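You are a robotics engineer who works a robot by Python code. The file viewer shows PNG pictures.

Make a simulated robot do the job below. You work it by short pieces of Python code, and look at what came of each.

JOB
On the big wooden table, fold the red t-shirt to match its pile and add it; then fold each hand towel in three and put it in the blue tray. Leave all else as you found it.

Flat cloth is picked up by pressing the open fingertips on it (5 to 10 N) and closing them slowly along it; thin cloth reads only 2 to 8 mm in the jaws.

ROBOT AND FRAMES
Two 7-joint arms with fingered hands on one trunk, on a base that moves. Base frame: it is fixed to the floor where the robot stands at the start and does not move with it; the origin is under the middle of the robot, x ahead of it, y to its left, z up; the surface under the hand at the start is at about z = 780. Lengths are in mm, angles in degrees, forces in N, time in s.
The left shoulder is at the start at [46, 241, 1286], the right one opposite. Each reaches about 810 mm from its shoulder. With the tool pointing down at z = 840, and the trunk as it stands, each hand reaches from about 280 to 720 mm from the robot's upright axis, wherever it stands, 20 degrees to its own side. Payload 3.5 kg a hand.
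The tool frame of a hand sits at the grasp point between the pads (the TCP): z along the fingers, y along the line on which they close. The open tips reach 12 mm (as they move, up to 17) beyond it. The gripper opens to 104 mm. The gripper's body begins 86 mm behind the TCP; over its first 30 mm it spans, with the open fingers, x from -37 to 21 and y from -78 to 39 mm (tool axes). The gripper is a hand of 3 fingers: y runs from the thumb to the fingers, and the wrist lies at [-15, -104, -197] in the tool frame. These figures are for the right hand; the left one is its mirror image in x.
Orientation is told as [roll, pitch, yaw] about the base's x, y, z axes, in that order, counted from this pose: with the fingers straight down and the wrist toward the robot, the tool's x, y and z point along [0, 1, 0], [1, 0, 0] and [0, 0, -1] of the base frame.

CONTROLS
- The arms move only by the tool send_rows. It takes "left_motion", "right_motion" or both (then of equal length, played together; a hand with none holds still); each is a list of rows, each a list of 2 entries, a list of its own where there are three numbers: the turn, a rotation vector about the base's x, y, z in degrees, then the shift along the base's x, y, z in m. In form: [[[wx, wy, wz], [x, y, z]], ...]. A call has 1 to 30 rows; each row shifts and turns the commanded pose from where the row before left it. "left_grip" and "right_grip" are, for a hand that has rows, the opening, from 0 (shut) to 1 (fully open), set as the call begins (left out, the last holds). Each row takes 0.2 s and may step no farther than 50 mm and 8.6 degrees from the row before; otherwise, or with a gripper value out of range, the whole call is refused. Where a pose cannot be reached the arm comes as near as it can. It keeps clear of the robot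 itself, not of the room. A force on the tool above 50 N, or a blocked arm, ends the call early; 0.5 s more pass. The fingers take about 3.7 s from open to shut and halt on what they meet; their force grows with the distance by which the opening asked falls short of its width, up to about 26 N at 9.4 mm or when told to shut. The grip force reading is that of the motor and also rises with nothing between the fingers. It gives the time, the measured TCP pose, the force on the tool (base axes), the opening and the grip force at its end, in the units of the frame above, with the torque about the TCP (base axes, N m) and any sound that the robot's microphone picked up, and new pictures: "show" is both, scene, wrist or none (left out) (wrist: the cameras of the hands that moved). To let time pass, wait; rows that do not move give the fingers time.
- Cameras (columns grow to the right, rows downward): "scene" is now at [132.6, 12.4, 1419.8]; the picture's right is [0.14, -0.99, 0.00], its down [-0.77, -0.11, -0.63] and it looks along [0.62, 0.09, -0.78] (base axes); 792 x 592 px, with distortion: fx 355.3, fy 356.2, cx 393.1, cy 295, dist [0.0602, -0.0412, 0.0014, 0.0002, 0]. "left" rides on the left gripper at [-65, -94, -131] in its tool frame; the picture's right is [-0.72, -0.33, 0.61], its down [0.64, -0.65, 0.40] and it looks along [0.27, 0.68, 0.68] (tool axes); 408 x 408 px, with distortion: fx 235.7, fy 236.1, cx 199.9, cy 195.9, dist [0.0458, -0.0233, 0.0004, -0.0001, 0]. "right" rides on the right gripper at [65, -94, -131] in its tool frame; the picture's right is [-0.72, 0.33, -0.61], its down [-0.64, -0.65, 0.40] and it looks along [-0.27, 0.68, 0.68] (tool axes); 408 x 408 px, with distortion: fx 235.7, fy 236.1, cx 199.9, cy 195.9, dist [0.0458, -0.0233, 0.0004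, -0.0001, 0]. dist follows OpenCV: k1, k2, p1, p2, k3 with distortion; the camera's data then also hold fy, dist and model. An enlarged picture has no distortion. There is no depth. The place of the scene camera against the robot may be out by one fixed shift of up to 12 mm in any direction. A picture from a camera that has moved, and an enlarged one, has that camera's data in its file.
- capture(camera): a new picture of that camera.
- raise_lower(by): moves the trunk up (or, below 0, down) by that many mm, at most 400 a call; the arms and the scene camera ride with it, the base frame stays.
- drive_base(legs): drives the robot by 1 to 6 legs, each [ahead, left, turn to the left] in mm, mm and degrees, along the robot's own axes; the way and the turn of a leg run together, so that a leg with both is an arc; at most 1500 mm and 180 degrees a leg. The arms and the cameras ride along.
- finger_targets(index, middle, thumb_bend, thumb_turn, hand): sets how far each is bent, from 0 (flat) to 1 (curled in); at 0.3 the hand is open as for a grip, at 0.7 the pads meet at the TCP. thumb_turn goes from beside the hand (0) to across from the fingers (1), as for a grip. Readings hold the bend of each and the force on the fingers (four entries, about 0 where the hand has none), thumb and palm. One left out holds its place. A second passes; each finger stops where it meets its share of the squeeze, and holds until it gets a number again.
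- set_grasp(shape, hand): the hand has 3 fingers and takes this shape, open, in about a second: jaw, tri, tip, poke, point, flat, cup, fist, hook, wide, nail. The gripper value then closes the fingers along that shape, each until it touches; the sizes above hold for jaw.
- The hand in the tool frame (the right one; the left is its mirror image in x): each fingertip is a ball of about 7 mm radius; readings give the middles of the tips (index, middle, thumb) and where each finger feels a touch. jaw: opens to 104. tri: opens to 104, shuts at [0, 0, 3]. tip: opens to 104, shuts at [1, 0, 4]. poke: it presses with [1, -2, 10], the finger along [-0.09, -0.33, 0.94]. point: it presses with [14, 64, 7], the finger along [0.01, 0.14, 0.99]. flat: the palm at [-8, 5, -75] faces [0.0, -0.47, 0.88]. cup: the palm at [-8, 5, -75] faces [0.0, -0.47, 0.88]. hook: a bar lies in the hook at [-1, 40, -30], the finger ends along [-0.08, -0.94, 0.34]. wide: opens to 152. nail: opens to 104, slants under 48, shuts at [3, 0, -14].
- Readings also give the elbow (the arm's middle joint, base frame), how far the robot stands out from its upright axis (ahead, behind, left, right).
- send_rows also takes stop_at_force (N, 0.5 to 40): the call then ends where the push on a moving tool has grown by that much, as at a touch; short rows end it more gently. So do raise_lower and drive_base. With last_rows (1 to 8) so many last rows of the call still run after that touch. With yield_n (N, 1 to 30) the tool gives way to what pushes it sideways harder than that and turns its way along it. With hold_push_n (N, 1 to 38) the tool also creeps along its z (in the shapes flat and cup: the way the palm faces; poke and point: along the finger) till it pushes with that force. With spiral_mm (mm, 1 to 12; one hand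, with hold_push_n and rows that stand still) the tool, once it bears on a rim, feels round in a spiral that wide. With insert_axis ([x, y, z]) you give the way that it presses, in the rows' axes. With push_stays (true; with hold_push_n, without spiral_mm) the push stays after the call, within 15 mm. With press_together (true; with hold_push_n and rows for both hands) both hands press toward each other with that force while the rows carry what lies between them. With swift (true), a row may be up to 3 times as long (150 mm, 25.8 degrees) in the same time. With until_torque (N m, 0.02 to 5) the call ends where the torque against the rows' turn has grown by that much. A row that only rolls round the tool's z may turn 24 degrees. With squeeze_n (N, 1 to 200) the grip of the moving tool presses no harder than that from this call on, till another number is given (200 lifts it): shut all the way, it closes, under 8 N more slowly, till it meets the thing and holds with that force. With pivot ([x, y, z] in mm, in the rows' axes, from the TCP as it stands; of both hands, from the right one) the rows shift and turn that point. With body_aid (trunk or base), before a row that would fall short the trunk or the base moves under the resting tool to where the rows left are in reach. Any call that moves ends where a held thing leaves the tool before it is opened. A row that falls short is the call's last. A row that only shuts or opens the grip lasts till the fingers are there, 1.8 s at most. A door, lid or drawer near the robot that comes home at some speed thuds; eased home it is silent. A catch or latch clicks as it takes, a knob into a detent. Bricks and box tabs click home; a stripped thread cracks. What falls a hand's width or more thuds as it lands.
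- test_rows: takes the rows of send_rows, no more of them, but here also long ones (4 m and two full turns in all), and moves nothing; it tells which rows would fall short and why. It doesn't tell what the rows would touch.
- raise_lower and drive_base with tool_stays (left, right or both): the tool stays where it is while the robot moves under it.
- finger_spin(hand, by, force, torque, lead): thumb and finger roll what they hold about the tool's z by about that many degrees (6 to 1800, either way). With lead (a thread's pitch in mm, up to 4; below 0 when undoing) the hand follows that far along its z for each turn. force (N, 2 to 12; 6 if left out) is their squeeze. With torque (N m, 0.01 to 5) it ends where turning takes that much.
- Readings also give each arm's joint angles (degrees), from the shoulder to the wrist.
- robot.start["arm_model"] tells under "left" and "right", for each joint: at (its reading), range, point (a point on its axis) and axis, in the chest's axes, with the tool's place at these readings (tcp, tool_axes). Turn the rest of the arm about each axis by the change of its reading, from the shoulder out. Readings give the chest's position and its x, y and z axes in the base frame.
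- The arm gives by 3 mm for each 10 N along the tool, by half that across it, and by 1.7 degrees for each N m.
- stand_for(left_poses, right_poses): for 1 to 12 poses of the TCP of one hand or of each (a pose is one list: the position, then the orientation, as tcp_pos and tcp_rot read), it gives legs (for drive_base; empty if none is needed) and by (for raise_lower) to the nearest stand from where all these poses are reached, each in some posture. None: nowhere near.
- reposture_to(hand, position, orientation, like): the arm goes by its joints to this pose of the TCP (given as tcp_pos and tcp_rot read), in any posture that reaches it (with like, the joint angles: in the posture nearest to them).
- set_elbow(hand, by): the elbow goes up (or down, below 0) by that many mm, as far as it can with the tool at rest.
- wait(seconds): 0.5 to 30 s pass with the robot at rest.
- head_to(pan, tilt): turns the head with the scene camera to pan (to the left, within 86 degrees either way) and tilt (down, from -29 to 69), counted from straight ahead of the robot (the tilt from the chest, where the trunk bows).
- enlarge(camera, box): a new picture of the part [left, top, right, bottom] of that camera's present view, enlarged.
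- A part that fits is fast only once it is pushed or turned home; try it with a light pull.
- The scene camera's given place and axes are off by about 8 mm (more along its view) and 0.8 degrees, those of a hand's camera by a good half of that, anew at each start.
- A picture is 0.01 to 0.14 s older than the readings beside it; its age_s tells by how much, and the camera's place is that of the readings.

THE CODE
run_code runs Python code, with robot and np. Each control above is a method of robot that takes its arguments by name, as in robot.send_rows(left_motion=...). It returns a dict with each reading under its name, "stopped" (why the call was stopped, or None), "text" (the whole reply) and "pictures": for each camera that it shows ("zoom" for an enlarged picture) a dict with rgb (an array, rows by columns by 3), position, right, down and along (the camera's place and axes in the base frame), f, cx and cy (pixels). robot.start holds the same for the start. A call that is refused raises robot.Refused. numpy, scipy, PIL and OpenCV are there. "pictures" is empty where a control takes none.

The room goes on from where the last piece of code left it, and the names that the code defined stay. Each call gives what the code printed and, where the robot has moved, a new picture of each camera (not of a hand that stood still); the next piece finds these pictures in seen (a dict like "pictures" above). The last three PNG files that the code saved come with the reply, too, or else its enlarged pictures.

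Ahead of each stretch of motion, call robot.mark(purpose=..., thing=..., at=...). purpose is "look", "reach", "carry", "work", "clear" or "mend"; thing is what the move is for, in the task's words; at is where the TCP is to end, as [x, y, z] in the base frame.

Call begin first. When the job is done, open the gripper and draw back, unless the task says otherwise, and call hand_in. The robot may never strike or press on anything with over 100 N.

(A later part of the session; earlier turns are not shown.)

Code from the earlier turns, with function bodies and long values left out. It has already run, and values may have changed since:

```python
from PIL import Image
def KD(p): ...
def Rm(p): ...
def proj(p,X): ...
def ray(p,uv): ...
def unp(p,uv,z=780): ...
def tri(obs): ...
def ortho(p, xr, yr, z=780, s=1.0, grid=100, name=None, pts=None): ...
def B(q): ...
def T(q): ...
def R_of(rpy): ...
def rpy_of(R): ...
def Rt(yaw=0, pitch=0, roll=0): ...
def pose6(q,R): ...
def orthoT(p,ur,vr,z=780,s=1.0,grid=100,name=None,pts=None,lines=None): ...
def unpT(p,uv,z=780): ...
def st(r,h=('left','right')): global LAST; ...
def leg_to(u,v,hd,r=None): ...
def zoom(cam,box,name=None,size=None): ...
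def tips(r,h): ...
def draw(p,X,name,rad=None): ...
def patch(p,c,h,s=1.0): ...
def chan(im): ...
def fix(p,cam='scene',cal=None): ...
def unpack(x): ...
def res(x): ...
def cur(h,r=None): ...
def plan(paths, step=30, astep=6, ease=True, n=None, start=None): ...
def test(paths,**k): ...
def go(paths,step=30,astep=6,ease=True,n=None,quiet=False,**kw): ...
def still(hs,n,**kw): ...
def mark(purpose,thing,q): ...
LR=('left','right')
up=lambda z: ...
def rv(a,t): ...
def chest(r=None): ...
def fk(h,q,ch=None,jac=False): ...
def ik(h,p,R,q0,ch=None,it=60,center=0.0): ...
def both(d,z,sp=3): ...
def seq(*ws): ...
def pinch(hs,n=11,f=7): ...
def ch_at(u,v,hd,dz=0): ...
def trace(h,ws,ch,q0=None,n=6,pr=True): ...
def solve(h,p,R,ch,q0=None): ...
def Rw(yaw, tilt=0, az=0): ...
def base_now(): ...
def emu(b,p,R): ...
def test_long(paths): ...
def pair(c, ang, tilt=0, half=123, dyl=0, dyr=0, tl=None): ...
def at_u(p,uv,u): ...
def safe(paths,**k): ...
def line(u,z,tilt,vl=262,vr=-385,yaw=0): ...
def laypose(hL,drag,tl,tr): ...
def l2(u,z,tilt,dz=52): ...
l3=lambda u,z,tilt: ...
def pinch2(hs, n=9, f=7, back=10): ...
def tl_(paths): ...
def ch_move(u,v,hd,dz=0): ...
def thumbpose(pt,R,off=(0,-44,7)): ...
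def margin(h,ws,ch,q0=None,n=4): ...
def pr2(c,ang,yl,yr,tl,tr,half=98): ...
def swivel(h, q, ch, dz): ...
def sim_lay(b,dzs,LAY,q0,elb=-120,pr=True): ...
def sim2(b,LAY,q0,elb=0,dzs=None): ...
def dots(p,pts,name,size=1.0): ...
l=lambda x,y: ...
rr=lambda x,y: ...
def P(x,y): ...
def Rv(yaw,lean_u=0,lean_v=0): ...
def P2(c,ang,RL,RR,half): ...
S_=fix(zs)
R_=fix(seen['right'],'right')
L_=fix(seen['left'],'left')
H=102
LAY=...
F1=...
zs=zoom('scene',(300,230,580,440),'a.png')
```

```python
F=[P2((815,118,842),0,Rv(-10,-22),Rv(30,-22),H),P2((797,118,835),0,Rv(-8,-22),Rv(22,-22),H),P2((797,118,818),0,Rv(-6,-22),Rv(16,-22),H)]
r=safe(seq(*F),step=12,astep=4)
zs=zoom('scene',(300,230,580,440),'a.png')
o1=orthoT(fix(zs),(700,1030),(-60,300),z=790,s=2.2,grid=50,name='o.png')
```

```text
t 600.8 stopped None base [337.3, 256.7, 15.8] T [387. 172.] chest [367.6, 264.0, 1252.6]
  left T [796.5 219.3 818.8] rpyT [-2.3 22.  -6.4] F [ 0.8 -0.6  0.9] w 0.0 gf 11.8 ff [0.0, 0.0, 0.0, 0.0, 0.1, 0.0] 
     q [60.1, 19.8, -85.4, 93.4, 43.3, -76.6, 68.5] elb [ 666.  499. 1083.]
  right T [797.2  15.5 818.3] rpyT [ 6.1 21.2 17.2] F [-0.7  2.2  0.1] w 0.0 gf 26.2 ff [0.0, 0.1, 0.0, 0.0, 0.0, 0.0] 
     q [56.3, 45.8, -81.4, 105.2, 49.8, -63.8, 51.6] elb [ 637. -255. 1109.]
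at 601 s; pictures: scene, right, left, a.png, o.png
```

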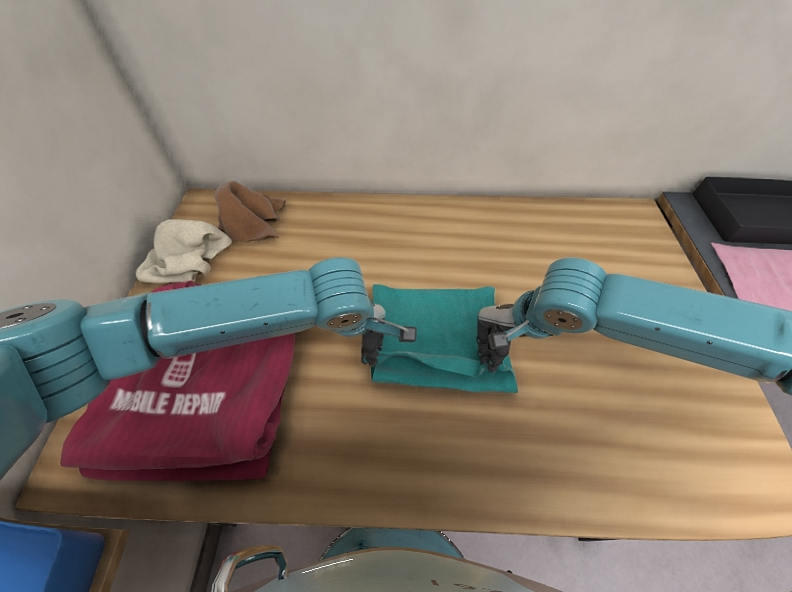

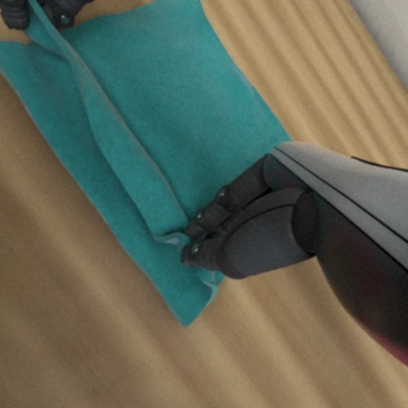

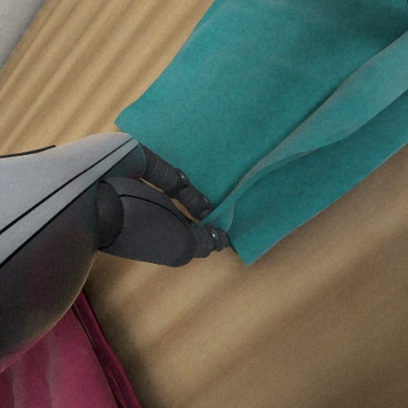

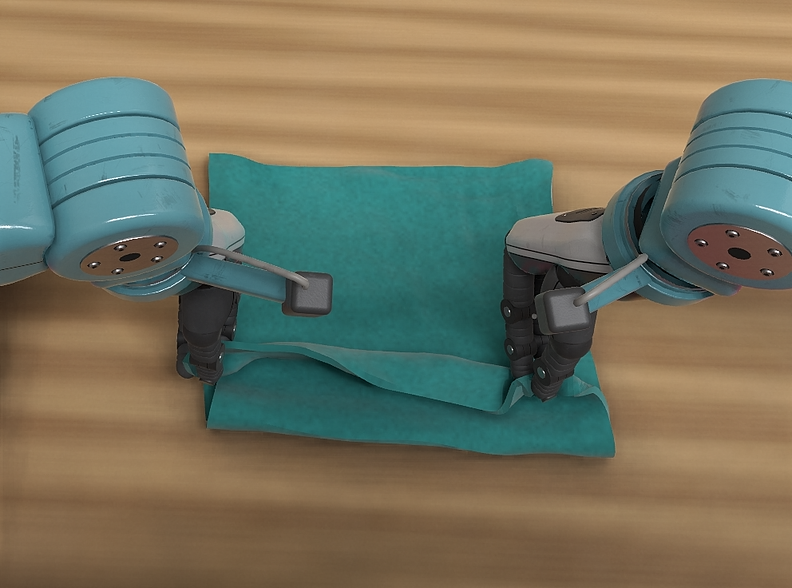

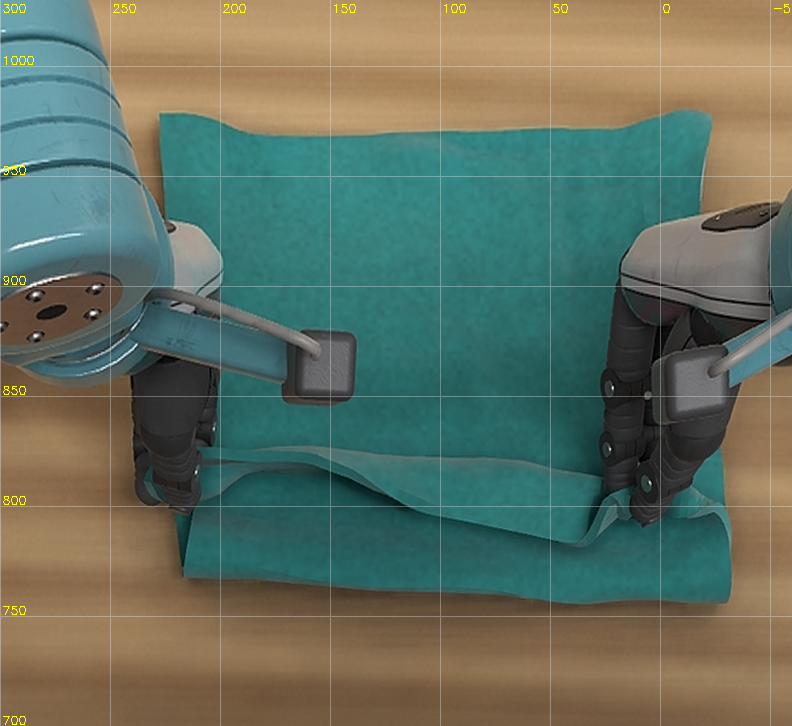

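```python
mark('clear','teal hand towel',(810,118,825))
r=still(LR,2,left_grip=.45,right_grip=.45)
r=safe(seq(P2((806,114,820),0,Rv(-4,-4),Rv(8,-4),H-4)),step=8,astep=4.5)
zs=zoom('scene',(300,230,580,440),'a.png')
o1=orthoT(fix(zs),(700,1030),(-60,300),z=790,s=2.2,grid=50,name='o.png')
print(T(tips(r,'left')),T(tips(r,'right')))
```

```text
t 602.2 stopped None base [337.3, 256.7, 15.8] T [387. 172.] chest [367.5, 264.0, 1252.6]
  left T [796.5 219.4 818.9] rpyT [-2.4 22.  -6.5] F [0.3 0.5 1. ] w 46.8 gf 0.1 ff [0.0, 0.1, 0.0, 0.0, 0.1, 0.0] 
     q [60.0, 19.9, -85.4, 93.5, 43.3, -76.5, 68.5] elb [ 666.  499. 1083.]
  right T [797.1  15.3 818.2] rpyT [ 6.  21.2 17.3] F [-0.7  1.1  0. ] w 47.1 gf 0.1 ff [0.1, 0.1, 0.1, 0.0, 0.0, 0.0] 
     q [56.3, 45.8, -81.4, 105.2, 49.8, -63.8, 51.6] elb [ 637. -255. 1109.]
t 604.0 stopped None base [337.3, 256.7, 15.8] T [387. 172.] chest [367.6, 264.1, 1252.5]
  left T [805.9 212.4 819.3] rpyT [-0.2  3.9 -4.1] F [-0.1  0.5  0.2] w 47.1 gf 0.0 ff [0.0, 0.0, 0.0, 0.0, 0.0, 0.0] 
     q [57.2, 20.9, -91.1, 102.6, 18.8, -78.0, 83.0] elb [ 654.  504. 1070.]
  right T [805.8  15.4 819.7] rpyT [0.8 4.1 7.7] F [ 0.   0.1 -0.6] w 47.1 gf 0.0 ff [0.0, 0.1, 0.0, 0.1, 0.1, 0.1] 
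     q [48.0, 47.6, -80.7, 115.8, 18.6, -67.1, 73.1] elb [ 611. -265. 1089.]
[[835.99849603 205.01920403 813.42525971]
 [837.20279339 221.87613743 813.36640431]
 [773.13999956 214.74141704 818.63083322]] [[835.41686069  25.78350572 812.56890593]
 [837.8902878    8.74621087 813.51903355]
 [774.8476822   11.10563214 819.12822327]]
at 604 s; pictures: scene, right, left, a.png, o.png
```

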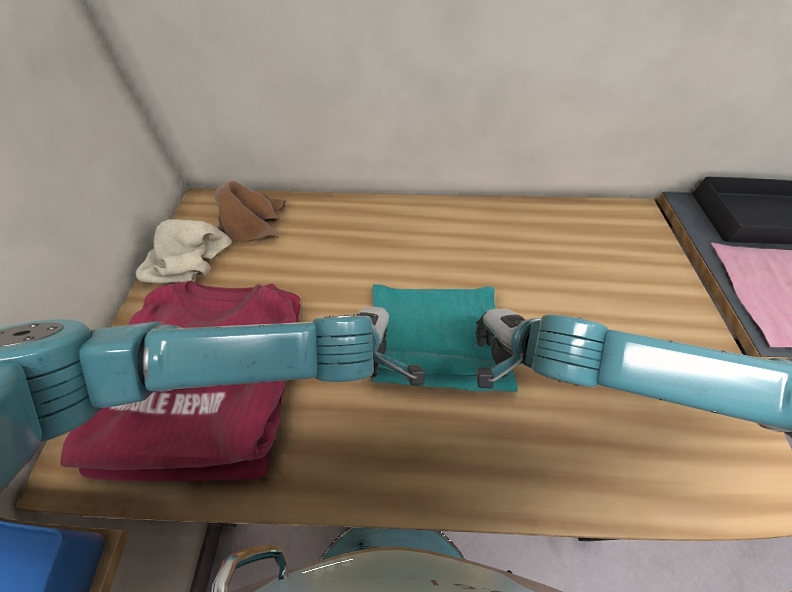

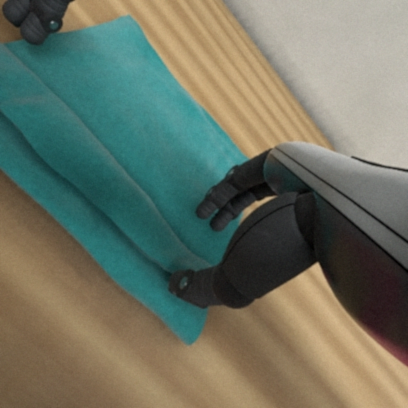

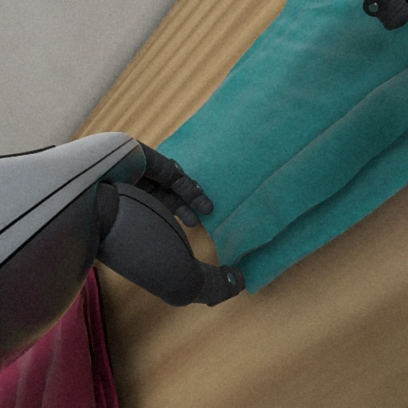

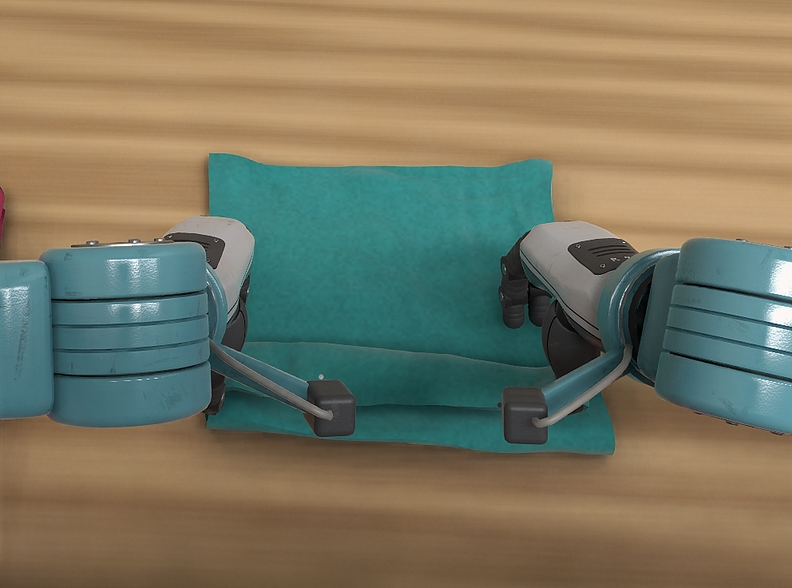

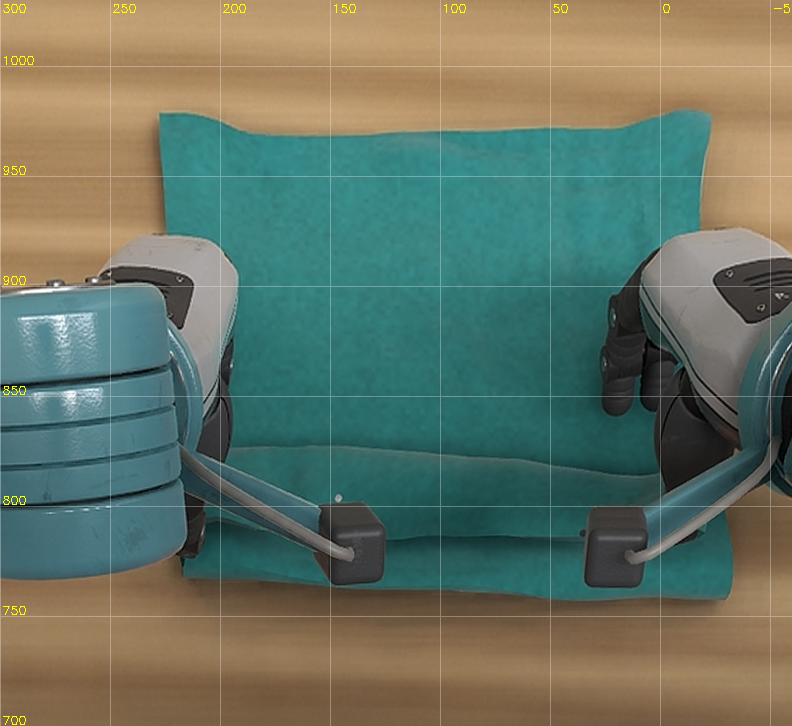

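```python
off=(0,-31,3); RL=Rv(-12,16); RR=Rv(12,16)
def tp(u,z,vl=182,vr=22): return {'left':thumbpose((u,vl,z),RL,off),'right':thumbpose((u-2,vr,z),RR,off)}
SW=[tp(768,812),tp(774,799),tp(800,798),tp(850,799),tp(878,812),tp(910,835,200,5)]
print(tl_(seq(*SW)))
mark('work','teal hand towel',(940,102,845))
r=safe(seq(*SW),step=11,astep=5)
zs=zoom('scene',(300,230,580,440),'a.png')
o1=orthoT(fix(zs),(700,1030),(-60,300),z=790,s=2.2,grid=50,name='o.png')
```

```text
every row is in reach
t 608.8 stopped None base [337.3, 256.7, 15.8] T [387. 172.] chest [367.5, 264.0, 1252.5]
  left T [938.5 193.4 846.3] rpyT [  3.3 -15.5 -12.2] F [-0.  -0.2 -0.9] w 47.1 gf 0.0 ff [0.0, 0.1, 0.0, 0.0, 0.1, 0.0] 
     q [64.6, 14.8, -95.1, 83.4, 5.8, -59.3, 82.0] elb [ 682.  473. 1095.]
  right T [936.7  11.6 846.6] rpyT [ -3.5 -15.9  12.4] F [ 0.2 -0.3  0. ] w 47.1 gf 0.1 ff [0.1, 0.0, 0.0, 0.0, 0.0, 0.1] 
     q [53.7, 43.1, -81.6, 99.7, 2.3, -51.2, 74.4] elb [ 637. -245. 1094.]
at 609 s; pictures: scene, right, left, a.png, o.png
```

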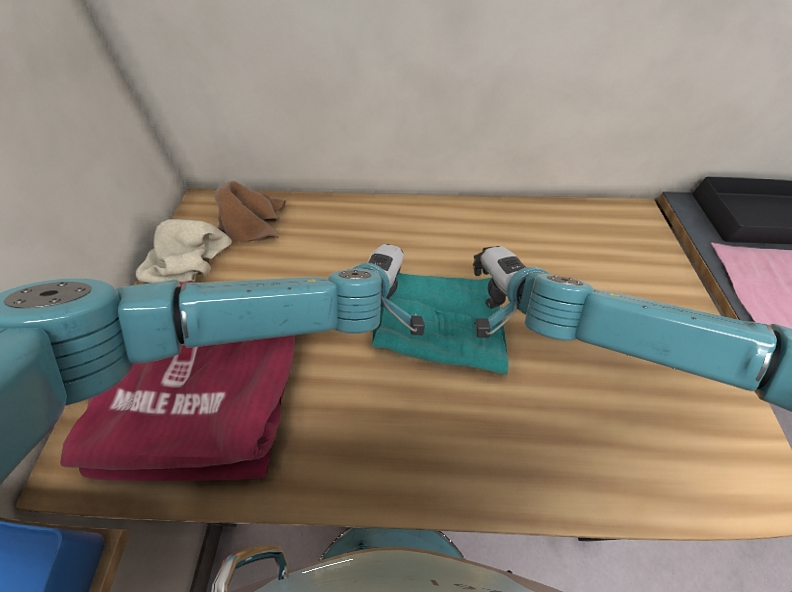

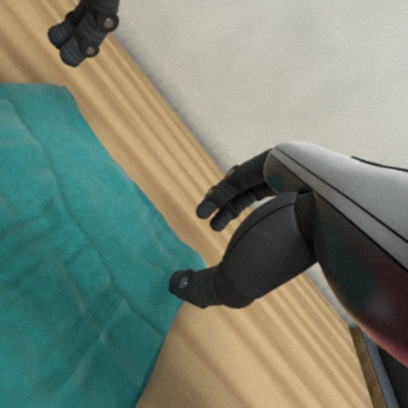

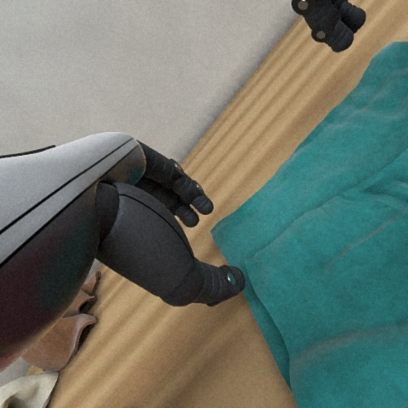

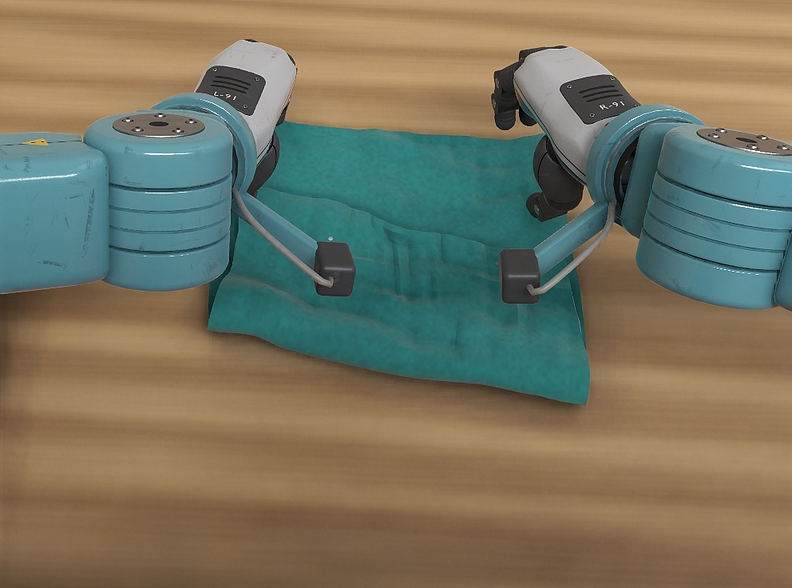

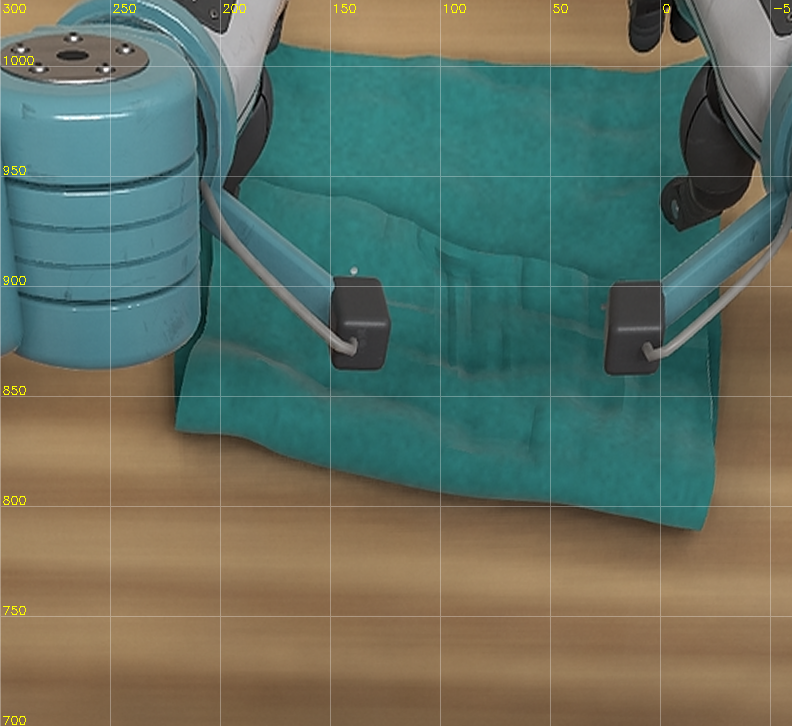

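```python
L_=fix(seen['left'],'left'); R_=fix(seen['right'],'right')
X,e=tri([(L_,(211,232)),(R_,(64,86))]); print(T(X),e)
o1=orthoT(L_,(930,1060),(130,260),z=787,s=4,grid=20); o2=orthoT(R_,(930,1060),(-60,70),z=787,s=4,grid=20)
Image.fromarray(np.hstack([o1,o2])).save('o.png')
```

```text
[1031.24125114  212.0506589   784.6       ] [array([0.5, 0.5]), array([ 0.7, -0.4])]
at 609 s; pictures: o.png
```

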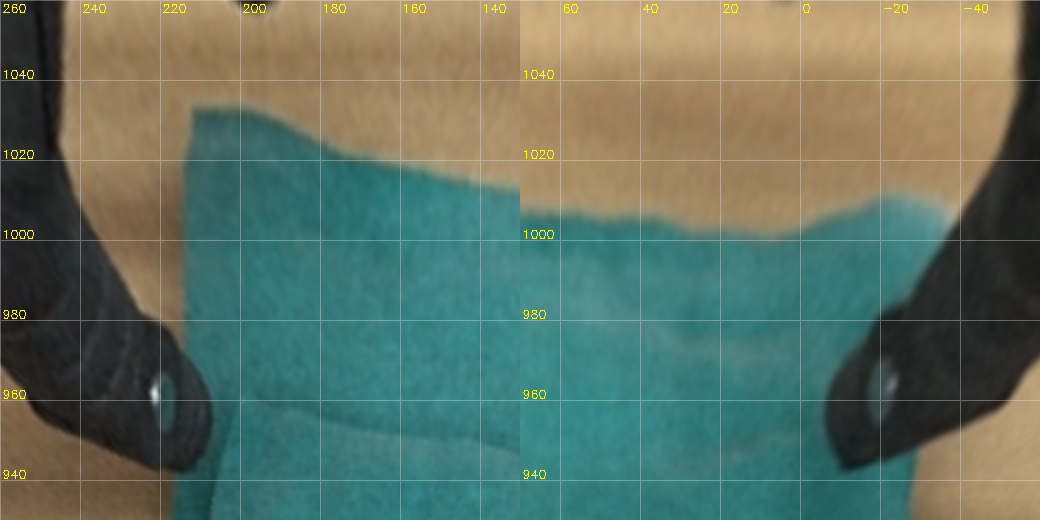

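```python
mark('mend','teal hand towel',(1007,88,798))
r=st(robot.raise_lower(by=-70,tool_stays='both'))
a={'left':((1016,194,828),Rv(-8,4)),'right':((992,-16,828),Rv(-2,3))}
b={'left':((1021,194,798),Rv(-8,2)),'right':((995,-17,798),Rv(-2,1))}
r=safe(seq(a,b),step=18,astep=5,left_grip=.3,right_grip=.3)
print(T(tips(r,'left')),T(tips(r,'right')))
r=pinch2(LR,n=8,f=7,back=4)
pl,pr_=cur('left')[0],cur('right')[0]; print(np.linalg.norm(pl-pr_))
r=safe({'left':[(pl+[0,4,75],None)],'right':[(pr_+[4,2,75],None)]},step=20)
zs=zoom('scene',(300,160,600,400),'a.png')
```

```text
t 610.6 stopped None base [337.3, 256.7, 15.8] T [387. 172.] chest [385.7, 269.1, 1184.5]
  left T [938.7 193.5 847. ] rpyT [  3.3 -15.5 -12.2] F [ 0.1 -0.2 -0.5] w 47.1 gf 0.1 ff [0.0, 0.1, 0.0, 0.0, 0.1, 0.0] 
     q [72.4, 18.7, -91.6, 97.7, 11.9, -70.1, 78.3] elb [ 709.  494. 1052.]
  right T [936.7  11.4 846.7] rpyT [ -3.5 -15.9  12.4] F [ 0.1 -0.2 -0.6] w 47.1 gf 0.0 ff [0.0, 0.0, 0.1, 0.0, 0.0, 0.1] 
     q [61.7, 48.8, -79.7, 113.7, 10.1, -60.5, 70.8] elb [ 654. -268. 1054.]
t 612.6 stopped None base [337.3, 256.7, 15.8] T [387. 172.] chest [386.3, 269.3, 1182.2]
  left T [1020.6  194.   797.6] rpyT [ 0.1 -2.3 -8.1] F [0.4 0.2 0.4] w 29.4 gf 0.0 ff [0.0, 0.0, 0.0, 0.0, 0.0, 0.0] 
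     q [74.8, 4.8, -87.8, 58.0, 35.7, -52.8, 59.2] elb [ 726.  422. 1059.]
  right T [995.1 -16.6 797.4] rpyT [ 0.1 -0.8 -1.9] F [ 0.1  0.1 -0.2] w 31.0 gf 0.1 ff [0.0, 0.1, 0.1, 0.1, 0.0, 0.0] 
     q [65.8, 38.0, -76.6, 86.9, 31.3, -60.4, 63.6] elb [ 692. -221. 1047.]
[[1041.92435294  185.02825803  793.78443015]
 [1044.98921146  200.9549319   794.0446257 ]
 [ 997.91428921  196.13700599  793.7814043 ]] [[1017.12821653  -11.28201112  793.11530188]
 [1017.75529873  -28.41289251  793.50217469]
 [ 972.21083888  -16.59829789  793.97917684]]
t 613.8 stopped None base [337.3, 256.7, 15.8] T [387. 172.] chest [385.0, 269.1, 1182.3]
t 617.2 stopped None base [337.3, 256.7, 15.8] T [387. 172.] chest [385.5, 269.2, 1182.2]
  left T [1018.3  193.2  793.1] rpyT [ 0.  -2.7 -8.1] F [ 1.9 -0.8  6.9] w 0.0 gf 26.1 ff [0.1, 0.1, 0.1, 0.1, 0.0, 0.0] 
     q [74.1, 4.9, -87.7, 58.1, 34.5, -52.5, 59.9] elb [ 725.  423. 1055.]
  right T [992.4 -16.  793. ] rpyT [ 0.1 -1.2 -1.9] F [ 1.8 -0.4  6.7] w 0.0 gf 25.8 ff [0.0, 0.0, 0.0, 0.0, 0.1, 0.0] 
     q [64.9, 38.1, -76.5, 87.1, 30.1, -60.0, 64.2] elb [ 690. -222. 1044.]
[[[-6.3, -1.3, 2.8], [11.3, -2.8, 1.8], [1.6, -4.4, 0.7]], [[6.1, -0.7, 3.3], [-8.4, -0.2, 2.4], [-0.2, -6.9, 0.8]]]
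210.85817508458146
t 618.7 stopped None base [337.3, 256.7, 15.8] T [387. 172.] chest [386.3, 269.3, 1182.1]
  left T [1017.   198.3  864. ] rpyT [ 0.1 -2.4 -8.1] F [-0.2  0.7 -0.5] w 0.0 gf 2.8 ff [0.0, 0.0, 0.0, 0.0, 0.1, 0.0] 
     q [79.6, 9.2, -83.7, 69.0, 38.7, -62.3, 58.1] elb [ 733.  446. 1084.]
  right T [994.6 -15.  862.9] rpyT [ 0.1 -0.9 -1.9] F [ 0.2  0.4 -0.3] w 0.0 gf 11.5 ff [0.0, 0.0, 0.1, 0.0, 0.1, 0.0] 
     q [70.4, 40.4, -72.8, 94.0, 36.5, -68.9, 61.0] elb [ 696. -231. 1070.]
  !! left off by 4.4 []
  !! right off by 5.5 []
at 619 s; pictures: scene, right, left, a.png
```

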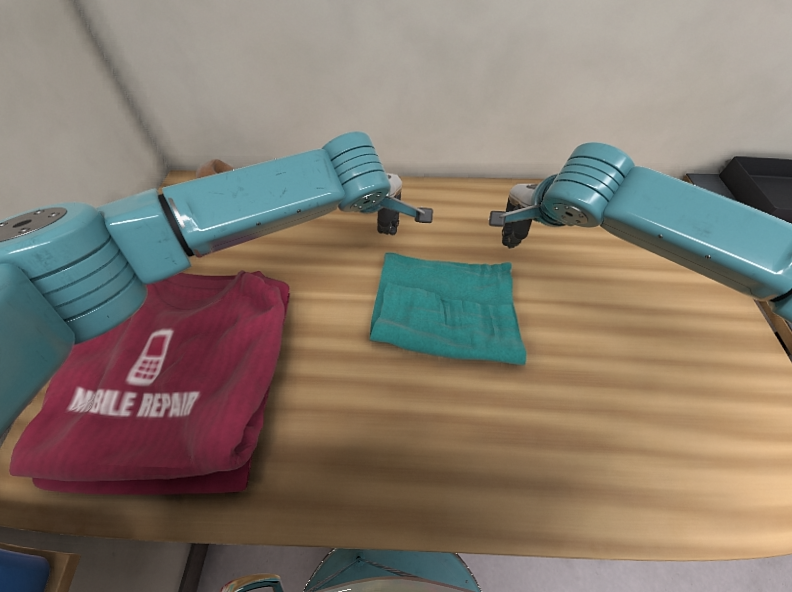

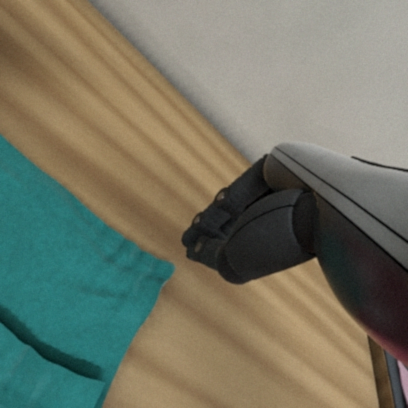

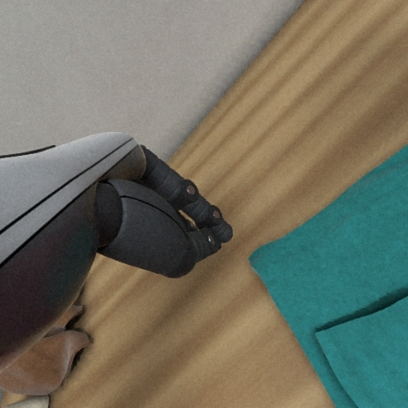

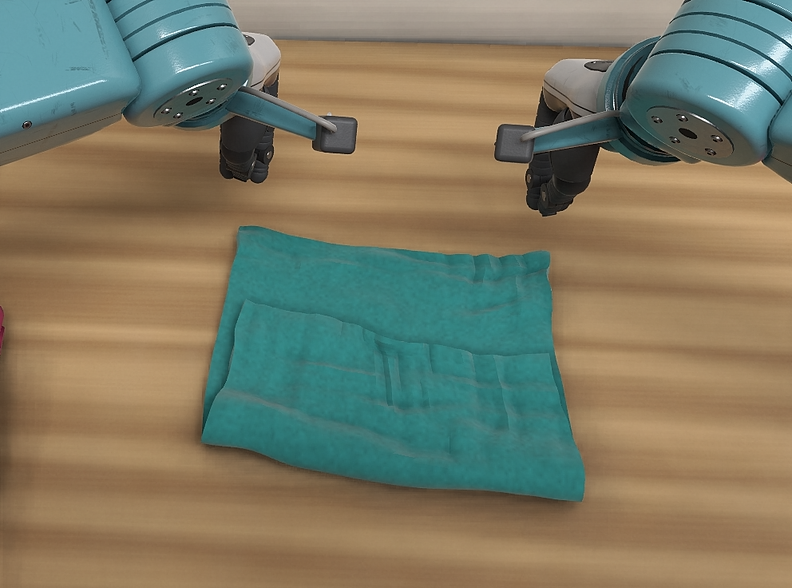

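```python
zl=zoom('left',(220,170,408,360),'b.png',size=1.8); zr=zoom('right',(20,190,200,370),'c.png',size=1.8)
o1=orthoT(fix(zs),(760,1070),(-70,270),z=786,s=2.6,grid=25,name='o.png')
```

```text
at 619 s; pictures: b.png, c.png, o.png
```

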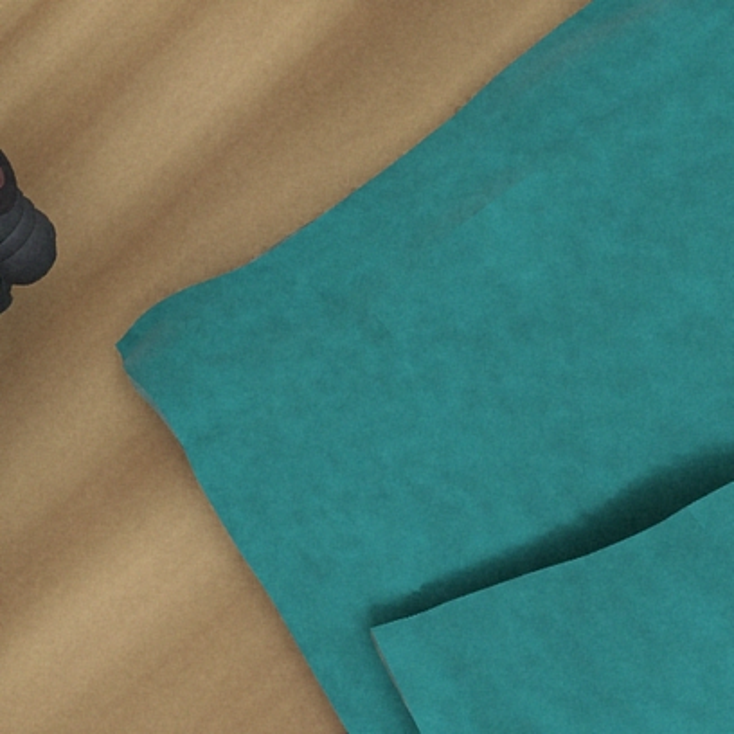

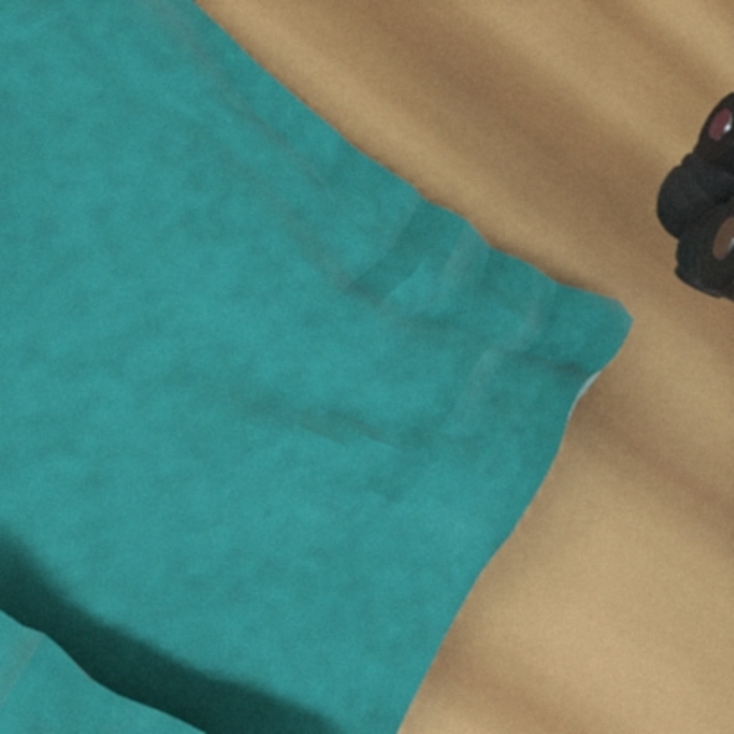

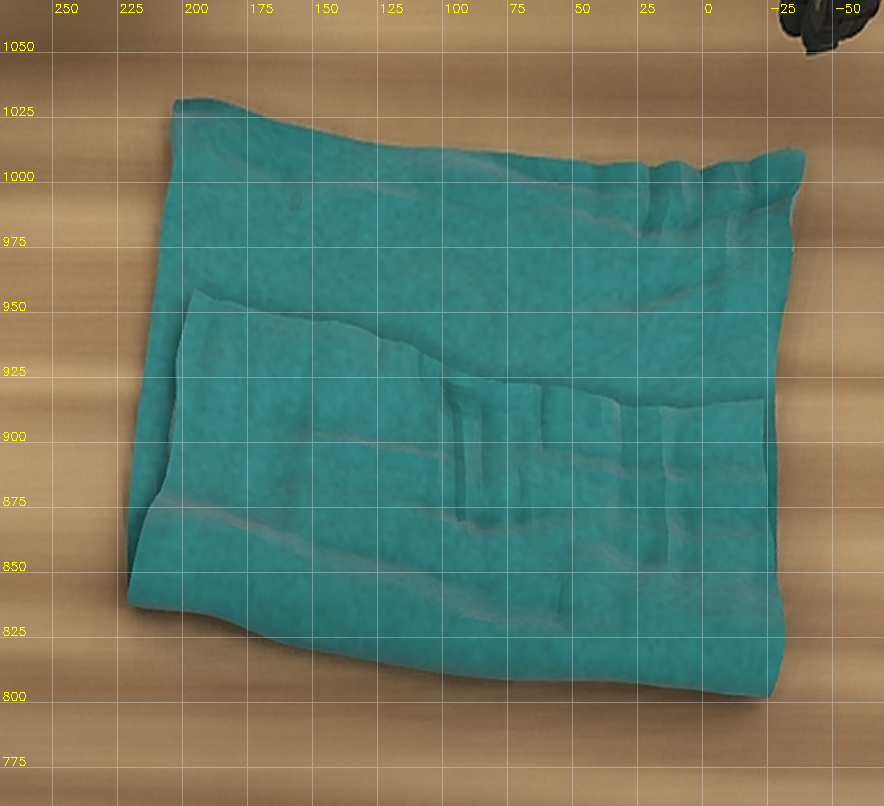

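```python
mark('mend','teal hand towel',(1010,85,798))
r=st(robot.raise_lower(by=-45,tool_stays='both'))
a={'left':((1022,188,830),Rv(-8,-6)),'right':((1001,-19,830),Rv(-2,-6))}
b={'left':((1024,187,799),Rv(-8,-7)),'right':((1003,-19,799),Rv(-2,-7))}
print(tl_(seq(a,b)))
r=safe(seq(a,b),step=14,astep=4,left_grip=.3,right_grip=.3)
print(T(tips(r,'left')),T(tips(r,'right')))
r=pinch2(LR,n=8,f=7,back=6)
pl,pr_=cur('left')[0],cur('right')[0]; print(np.linalg.norm(pl-pr_))
r=safe({'left':[(pl+[-12,3,55],Rv(-8,0))],'right':[(pr_+[-12,-1,55],Rv(-2,0))]},step=18)
zs=zoom('scene',(300,160,600,400),'a.png')
```

```text
t 620.1 stopped None base [337.3, 256.7, 15.8] T [387. 172.] chest [400.5, 273.3, 1137.8]
  left T [1017.5  198.3  864.1] rpyT [ 0.1 -2.4 -8.1] F [ 0.1 -0.   0.3] w 0.0 gf 3.4 ff [0.1, 0.1, 0.0, 0.0, 0.0, 0.0] 
     q [85.9, 12.0, -82.5, 77.3, 41.4, -68.8, 59.9] elb [ 752.  461. 1060.]
  right T [995.3 -15.  863. ] rpyT [ 0.1 -0.9 -1.9] F [-0.3  0.4 -0.6] w 2.8 gf 3.4 ff [0.1, 0.0, 0.0, 0.0, 0.0, 0.0] 
     q [76.4, 43.2, -71.1, 100.9, 40.3, -75.1, 61.4] elb [ 710. -243. 1044.]
every row is in reach
t 622.1 stopped None base [337.3, 256.7, 15.8] T [387. 172.] chest [400.6, 273.2, 1137.7]
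  left T [1023.8  187.3  798.7] rpyT [-1.1  6.8 -8.3] F [0.4 0.3 0.7] w 29.8 gf 0.2 ff [0.1, 0.0, 0.0, 0.0, 0.0, 0.0] 
     q [81.7, 3.0, -81.6, 56.5, 48.5, -63.2, 48.7] elb [ 750.  414. 1039.]
  right T [1002.2  -19.1  798.1] rpyT [-0.1  7.3 -1.9] F [ 0.1  0.2 -0.9] w 31.9 gf 0.1 ff [0.0, 0.0, 0.0, 0.1, 0.0, 0.0] 
     q [73.1, 38.0, -72.1, 87.1, 44.7, -70.5, 54.4] elb [ 718. -220. 1023.]
[[1045.15891589  177.83257398  791.91336863]
 [1048.12642901  194.09258225  792.63169785]
 [ 999.24017908  191.31658599  798.23958626]] [[1024.81214552  -13.71942111  791.38505419]
 [1024.3641165   -30.71370939  791.50096711]
 [ 978.83554634  -18.39587503  798.27077183]]
t 623.4 stopped None base [337.4, 256.7, 15.8] T [387. 172.] chest [399.7, 273.3, 1137.9]
t 625.5 stopped None base [337.3, 256.7, 15.8] T [387. 172.] chest [399.5, 273.2, 1137.8]
  left T [1016.   187.1  794.2] rpyT [-1.3  7.2 -8.3] F [ 0.5 -1.2  4.6] w 0.0 gf 26.4 ff [0.1, 0.0, 0.0, 0.2, 0.0, 0.0] 
     q [80.9, 3.8, -81.6, 58.4, 48.0, -63.7, 49.7] elb [ 748.  418. 1034.]
  right T [995.7 -17.  792.5] rpyT [ 0.1  7.1 -1.7] F [-1.6  2.4  7.5] w 0.0 gf 26.2 ff [0.0, 0.0, 0.0, 0.0, 0.0, 0.0] 
     q [71.9, 38.5, -72.1, 88.4, 43.6, -70.1, 55.5] elb [ 715. -222. 1019.]
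[[[-6.2, 4.2, 4.1], [12.5, 0.4, 1.0], [0.4, -10.8, 4.0]], [[5.3, 1.8, 3.9], [-11.2, 1.0, 5.0], [0.1, -10.2, 4.1]]]
205.1185510869263
t 627.4 stopped None base [337.3, 256.7, 15.8] T [387. 172.] chest [400.6, 273.3, 1137.7]
  left T [1004.9  191.   846.2] rpyT [ 0.3  0.  -7.6] F [ 0.4 -0.1 -0.6] w 0.0 gf 25.7 ff [0.0, 0.0, 0.0, 0.1, 0.0, 0.0] 
     q [83.2, 10.4, -81.2, 76.7, 40.3, -70.9, 59.8] elb [ 750.  454. 1047.]
  right T [983.4 -20.  843.3] rpyT [-0.3 -0.1 -2.2] F [ 0.4  0.8 -1. ] w 0.0 gf 25.8 ff [0.0, 0.1, 0.1, 0.1, 0.0, 0.0] 
     q [72.7, 44.0, -70.0, 102.4, 38.2, -75.2, 61.8] elb [ 702. -247. 1031.]
  !! right off by 4.6 []
at 628 s; pictures: scene, right, left, a.png
```

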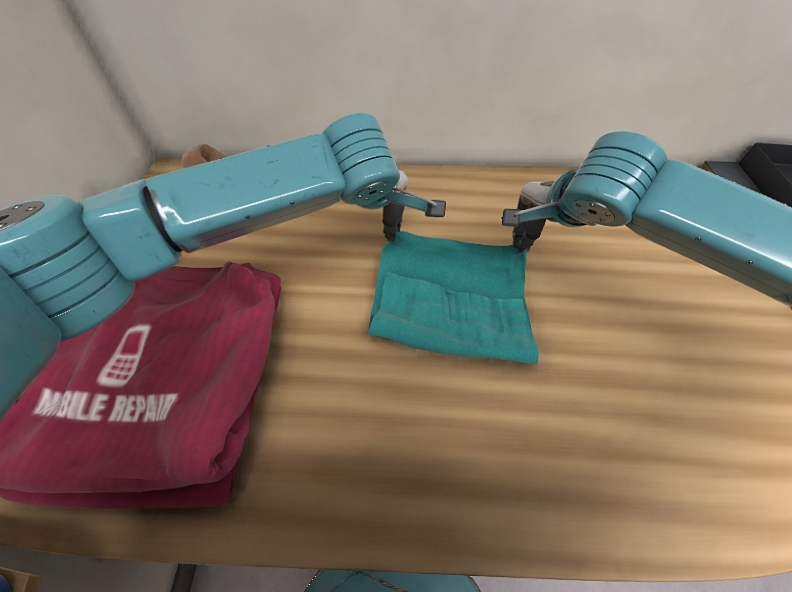

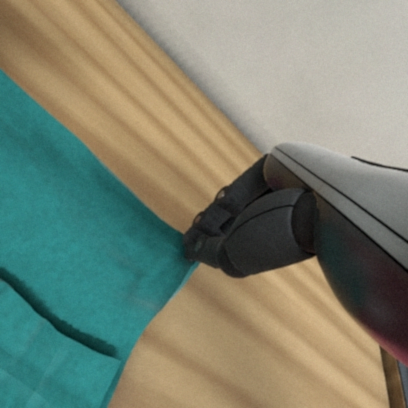

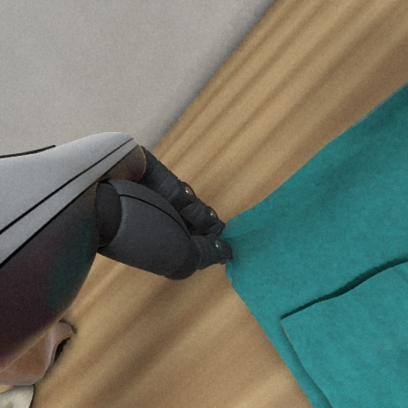

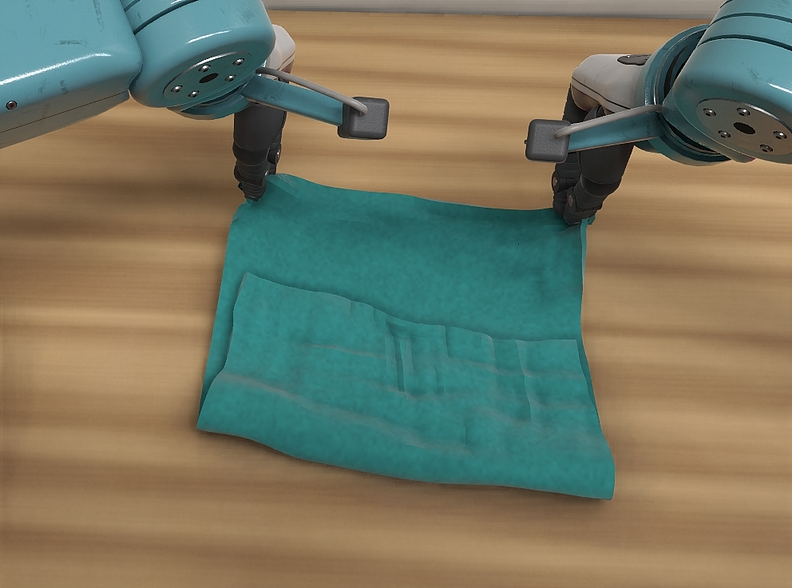

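```python
H=106
mark('mend','teal hand towel',(1020,130,1135))
U=[P2((1000,100,920),-4,Rv(-8,8),Rv(2,8),H),P2((1020,130,1025),0,Rv(-10,22),Rv(10,22),H)]
r=safe(seq(*U),step=24,astep=5)
r=st(robot.raise_lower(by=115))
zs=zoom('scene',(280,80,560,320),'a.png')
```

```text
t 630.1 stopped None base [337.3, 256.7, 15.8] T [387. 172.] chest [400.7, 273.4, 1137.3]
  left T [1020.   236.1 1025.5] rpyT [  4.1 -21.9 -11. ] F [-0.3 -0.5 -1. ] w 0.0 gf 26.0 ff [0.1, 0.1, 0.0, 0.1, 0.0, 0.0] 
     q [95.8, 23.7, -76.8, 99.9, 33.7, -76.1, 62.4] elb [ 745.  523. 1115.]
  right T [1019.3   24.3 1025.2] rpyT [ -4.2 -21.7  10.7] F [ 0.3  0.1 -0.9] w 0.0 gf 25.9 ff [0.0, 0.0, 0.0, 0.0, 0.0, 0.0] 
     q [87.3, 43.1, -65.6, 111.0, 35.6, -75.9, 54.5] elb [ 724. -243. 1089.]
t 632.4 stopped None base [337.4, 256.7, 15.8] T [387. 172.] chest [368.4, 264.1, 1251.9]
  left T [1020.9  235.6 1137.6] rpyT [  3.9 -21.5 -11.1] F [-0.3  0.1 -0.6] w 0.0 gf 26.1 ff [0.0, 0.0, 0.0, 0.0, 0.0, 0.0] 
     q [70.9, 11.3, -48.4, 90.2, 18.7, -80.7, 37.3] elb [ 707.  463. 1143.]
  right T [1020.3   24.9 1138.3] rpyT [ -4.  -21.5  10.8] F [ 0.2  0.1 -0.6] w 0.0 gf 25.5 ff [0.0, 0.1, 0.1, 0.0, 0.0, 0.0] 
     q [65.9, 29.6, -41.6, 101.8, 26.3, -80.6, 34.8] elb [ 700. -189. 1135.]
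at 633 s; pictures: scene, right, left, a.png
```

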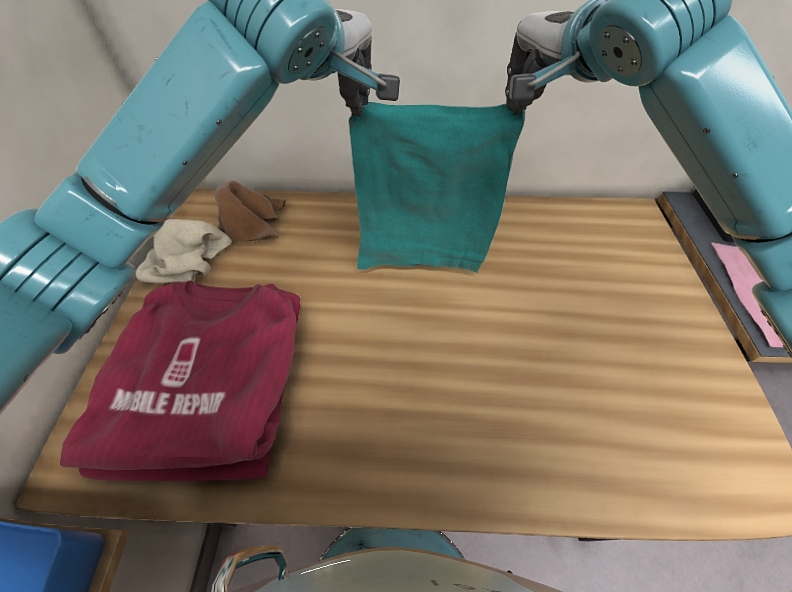

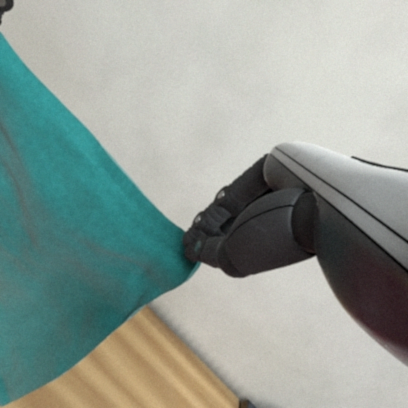

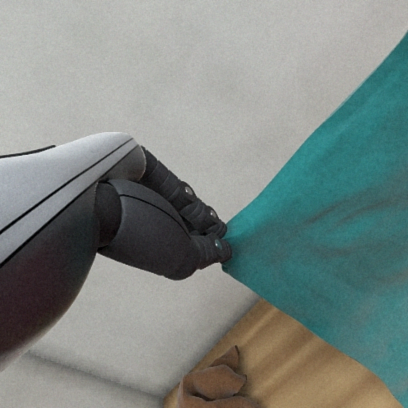

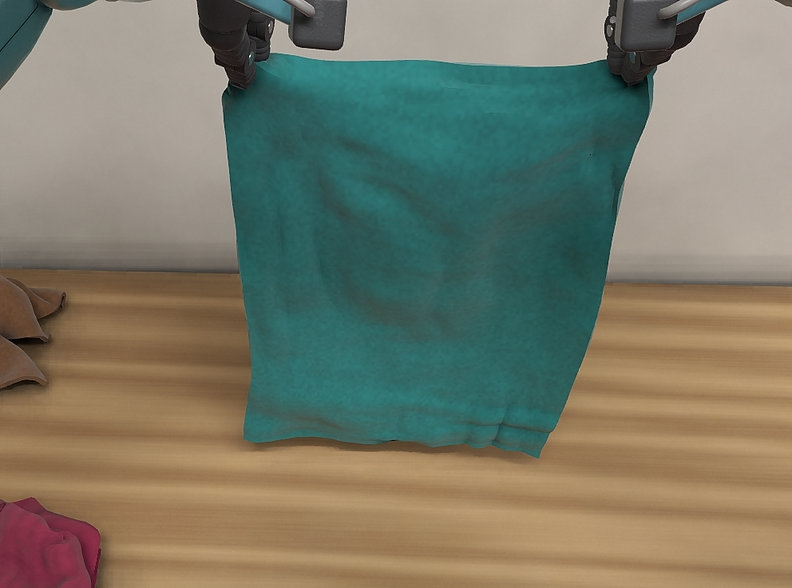

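```python
LAY=[P2((1085,130,1140),0,Rv(-14,32),Rv(12,32),H),P2((1042,130,1097),0,Rv(-16,26),Rv(14,26),H),P2((915,130,1003),0,Rv(-20,12),Rv(16,12),H),P2((772,130,888),0,Rv(-24,-2),Rv(18,-2),H),P2((682,130,816),0,Rv(-25,-8),Rv(18,-8),H)]
print(tl_(seq(*LAY)))
for h in LR: trace(h,[w[h] for w in LAY],chest())
```

```text
every row is in reach
    left [1085.  236. 1140.] err 0 q [ 73.  11. -52.  78.  14. -61.  35.] elb [ 712.  458. 1151.]
    left [1042.  236. 1097.] err 0 q [ 68.  15. -54.  87.  18. -67.  36.] elb [ 700.  478. 1131.]
    left [ 915.  236. 1003.] err 0 q [ 57.  23. -58. 109.  23. -80.  42.] elb [ 659.  519. 1084.]
    left [772. 236. 888.] err 0 q [ 42.  30. -67. 123.  21. -81.  49.] elb [ 594.  550. 1036.]
    left [682. 236. 816.] err 0 q [ 29.  33. -73. 125.  11. -77.  53.] elb [ 539.  561. 1009.]
    right [1085.   24. 1140.] err 0 q [ 67.  28. -44.  90.  20. -62.  32.] elb [ 706. -179. 1135.]
    right [1042.   24. 1097.] err 0 q [ 62.  32. -45.  99.  23. -67.  34.] elb [ 688. -199. 1120.]
    right [ 915.   24. 1003.] err 0 q [ 49.  41. -48. 119.  27. -78.  43.] elb [ 636. -243. 1088.]
    right [772.  24. 888.] err 0 q [ 31.  49. -55. 132.  22. -77.  52.] elb [ 565. -274. 1062.]
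    right [682.  24. 816.] err 0 q [ 17.  51. -61. 133.   9. -72.  58.] elb [ 513. -282. 1046.]
at 636 s; pictures: scene
```

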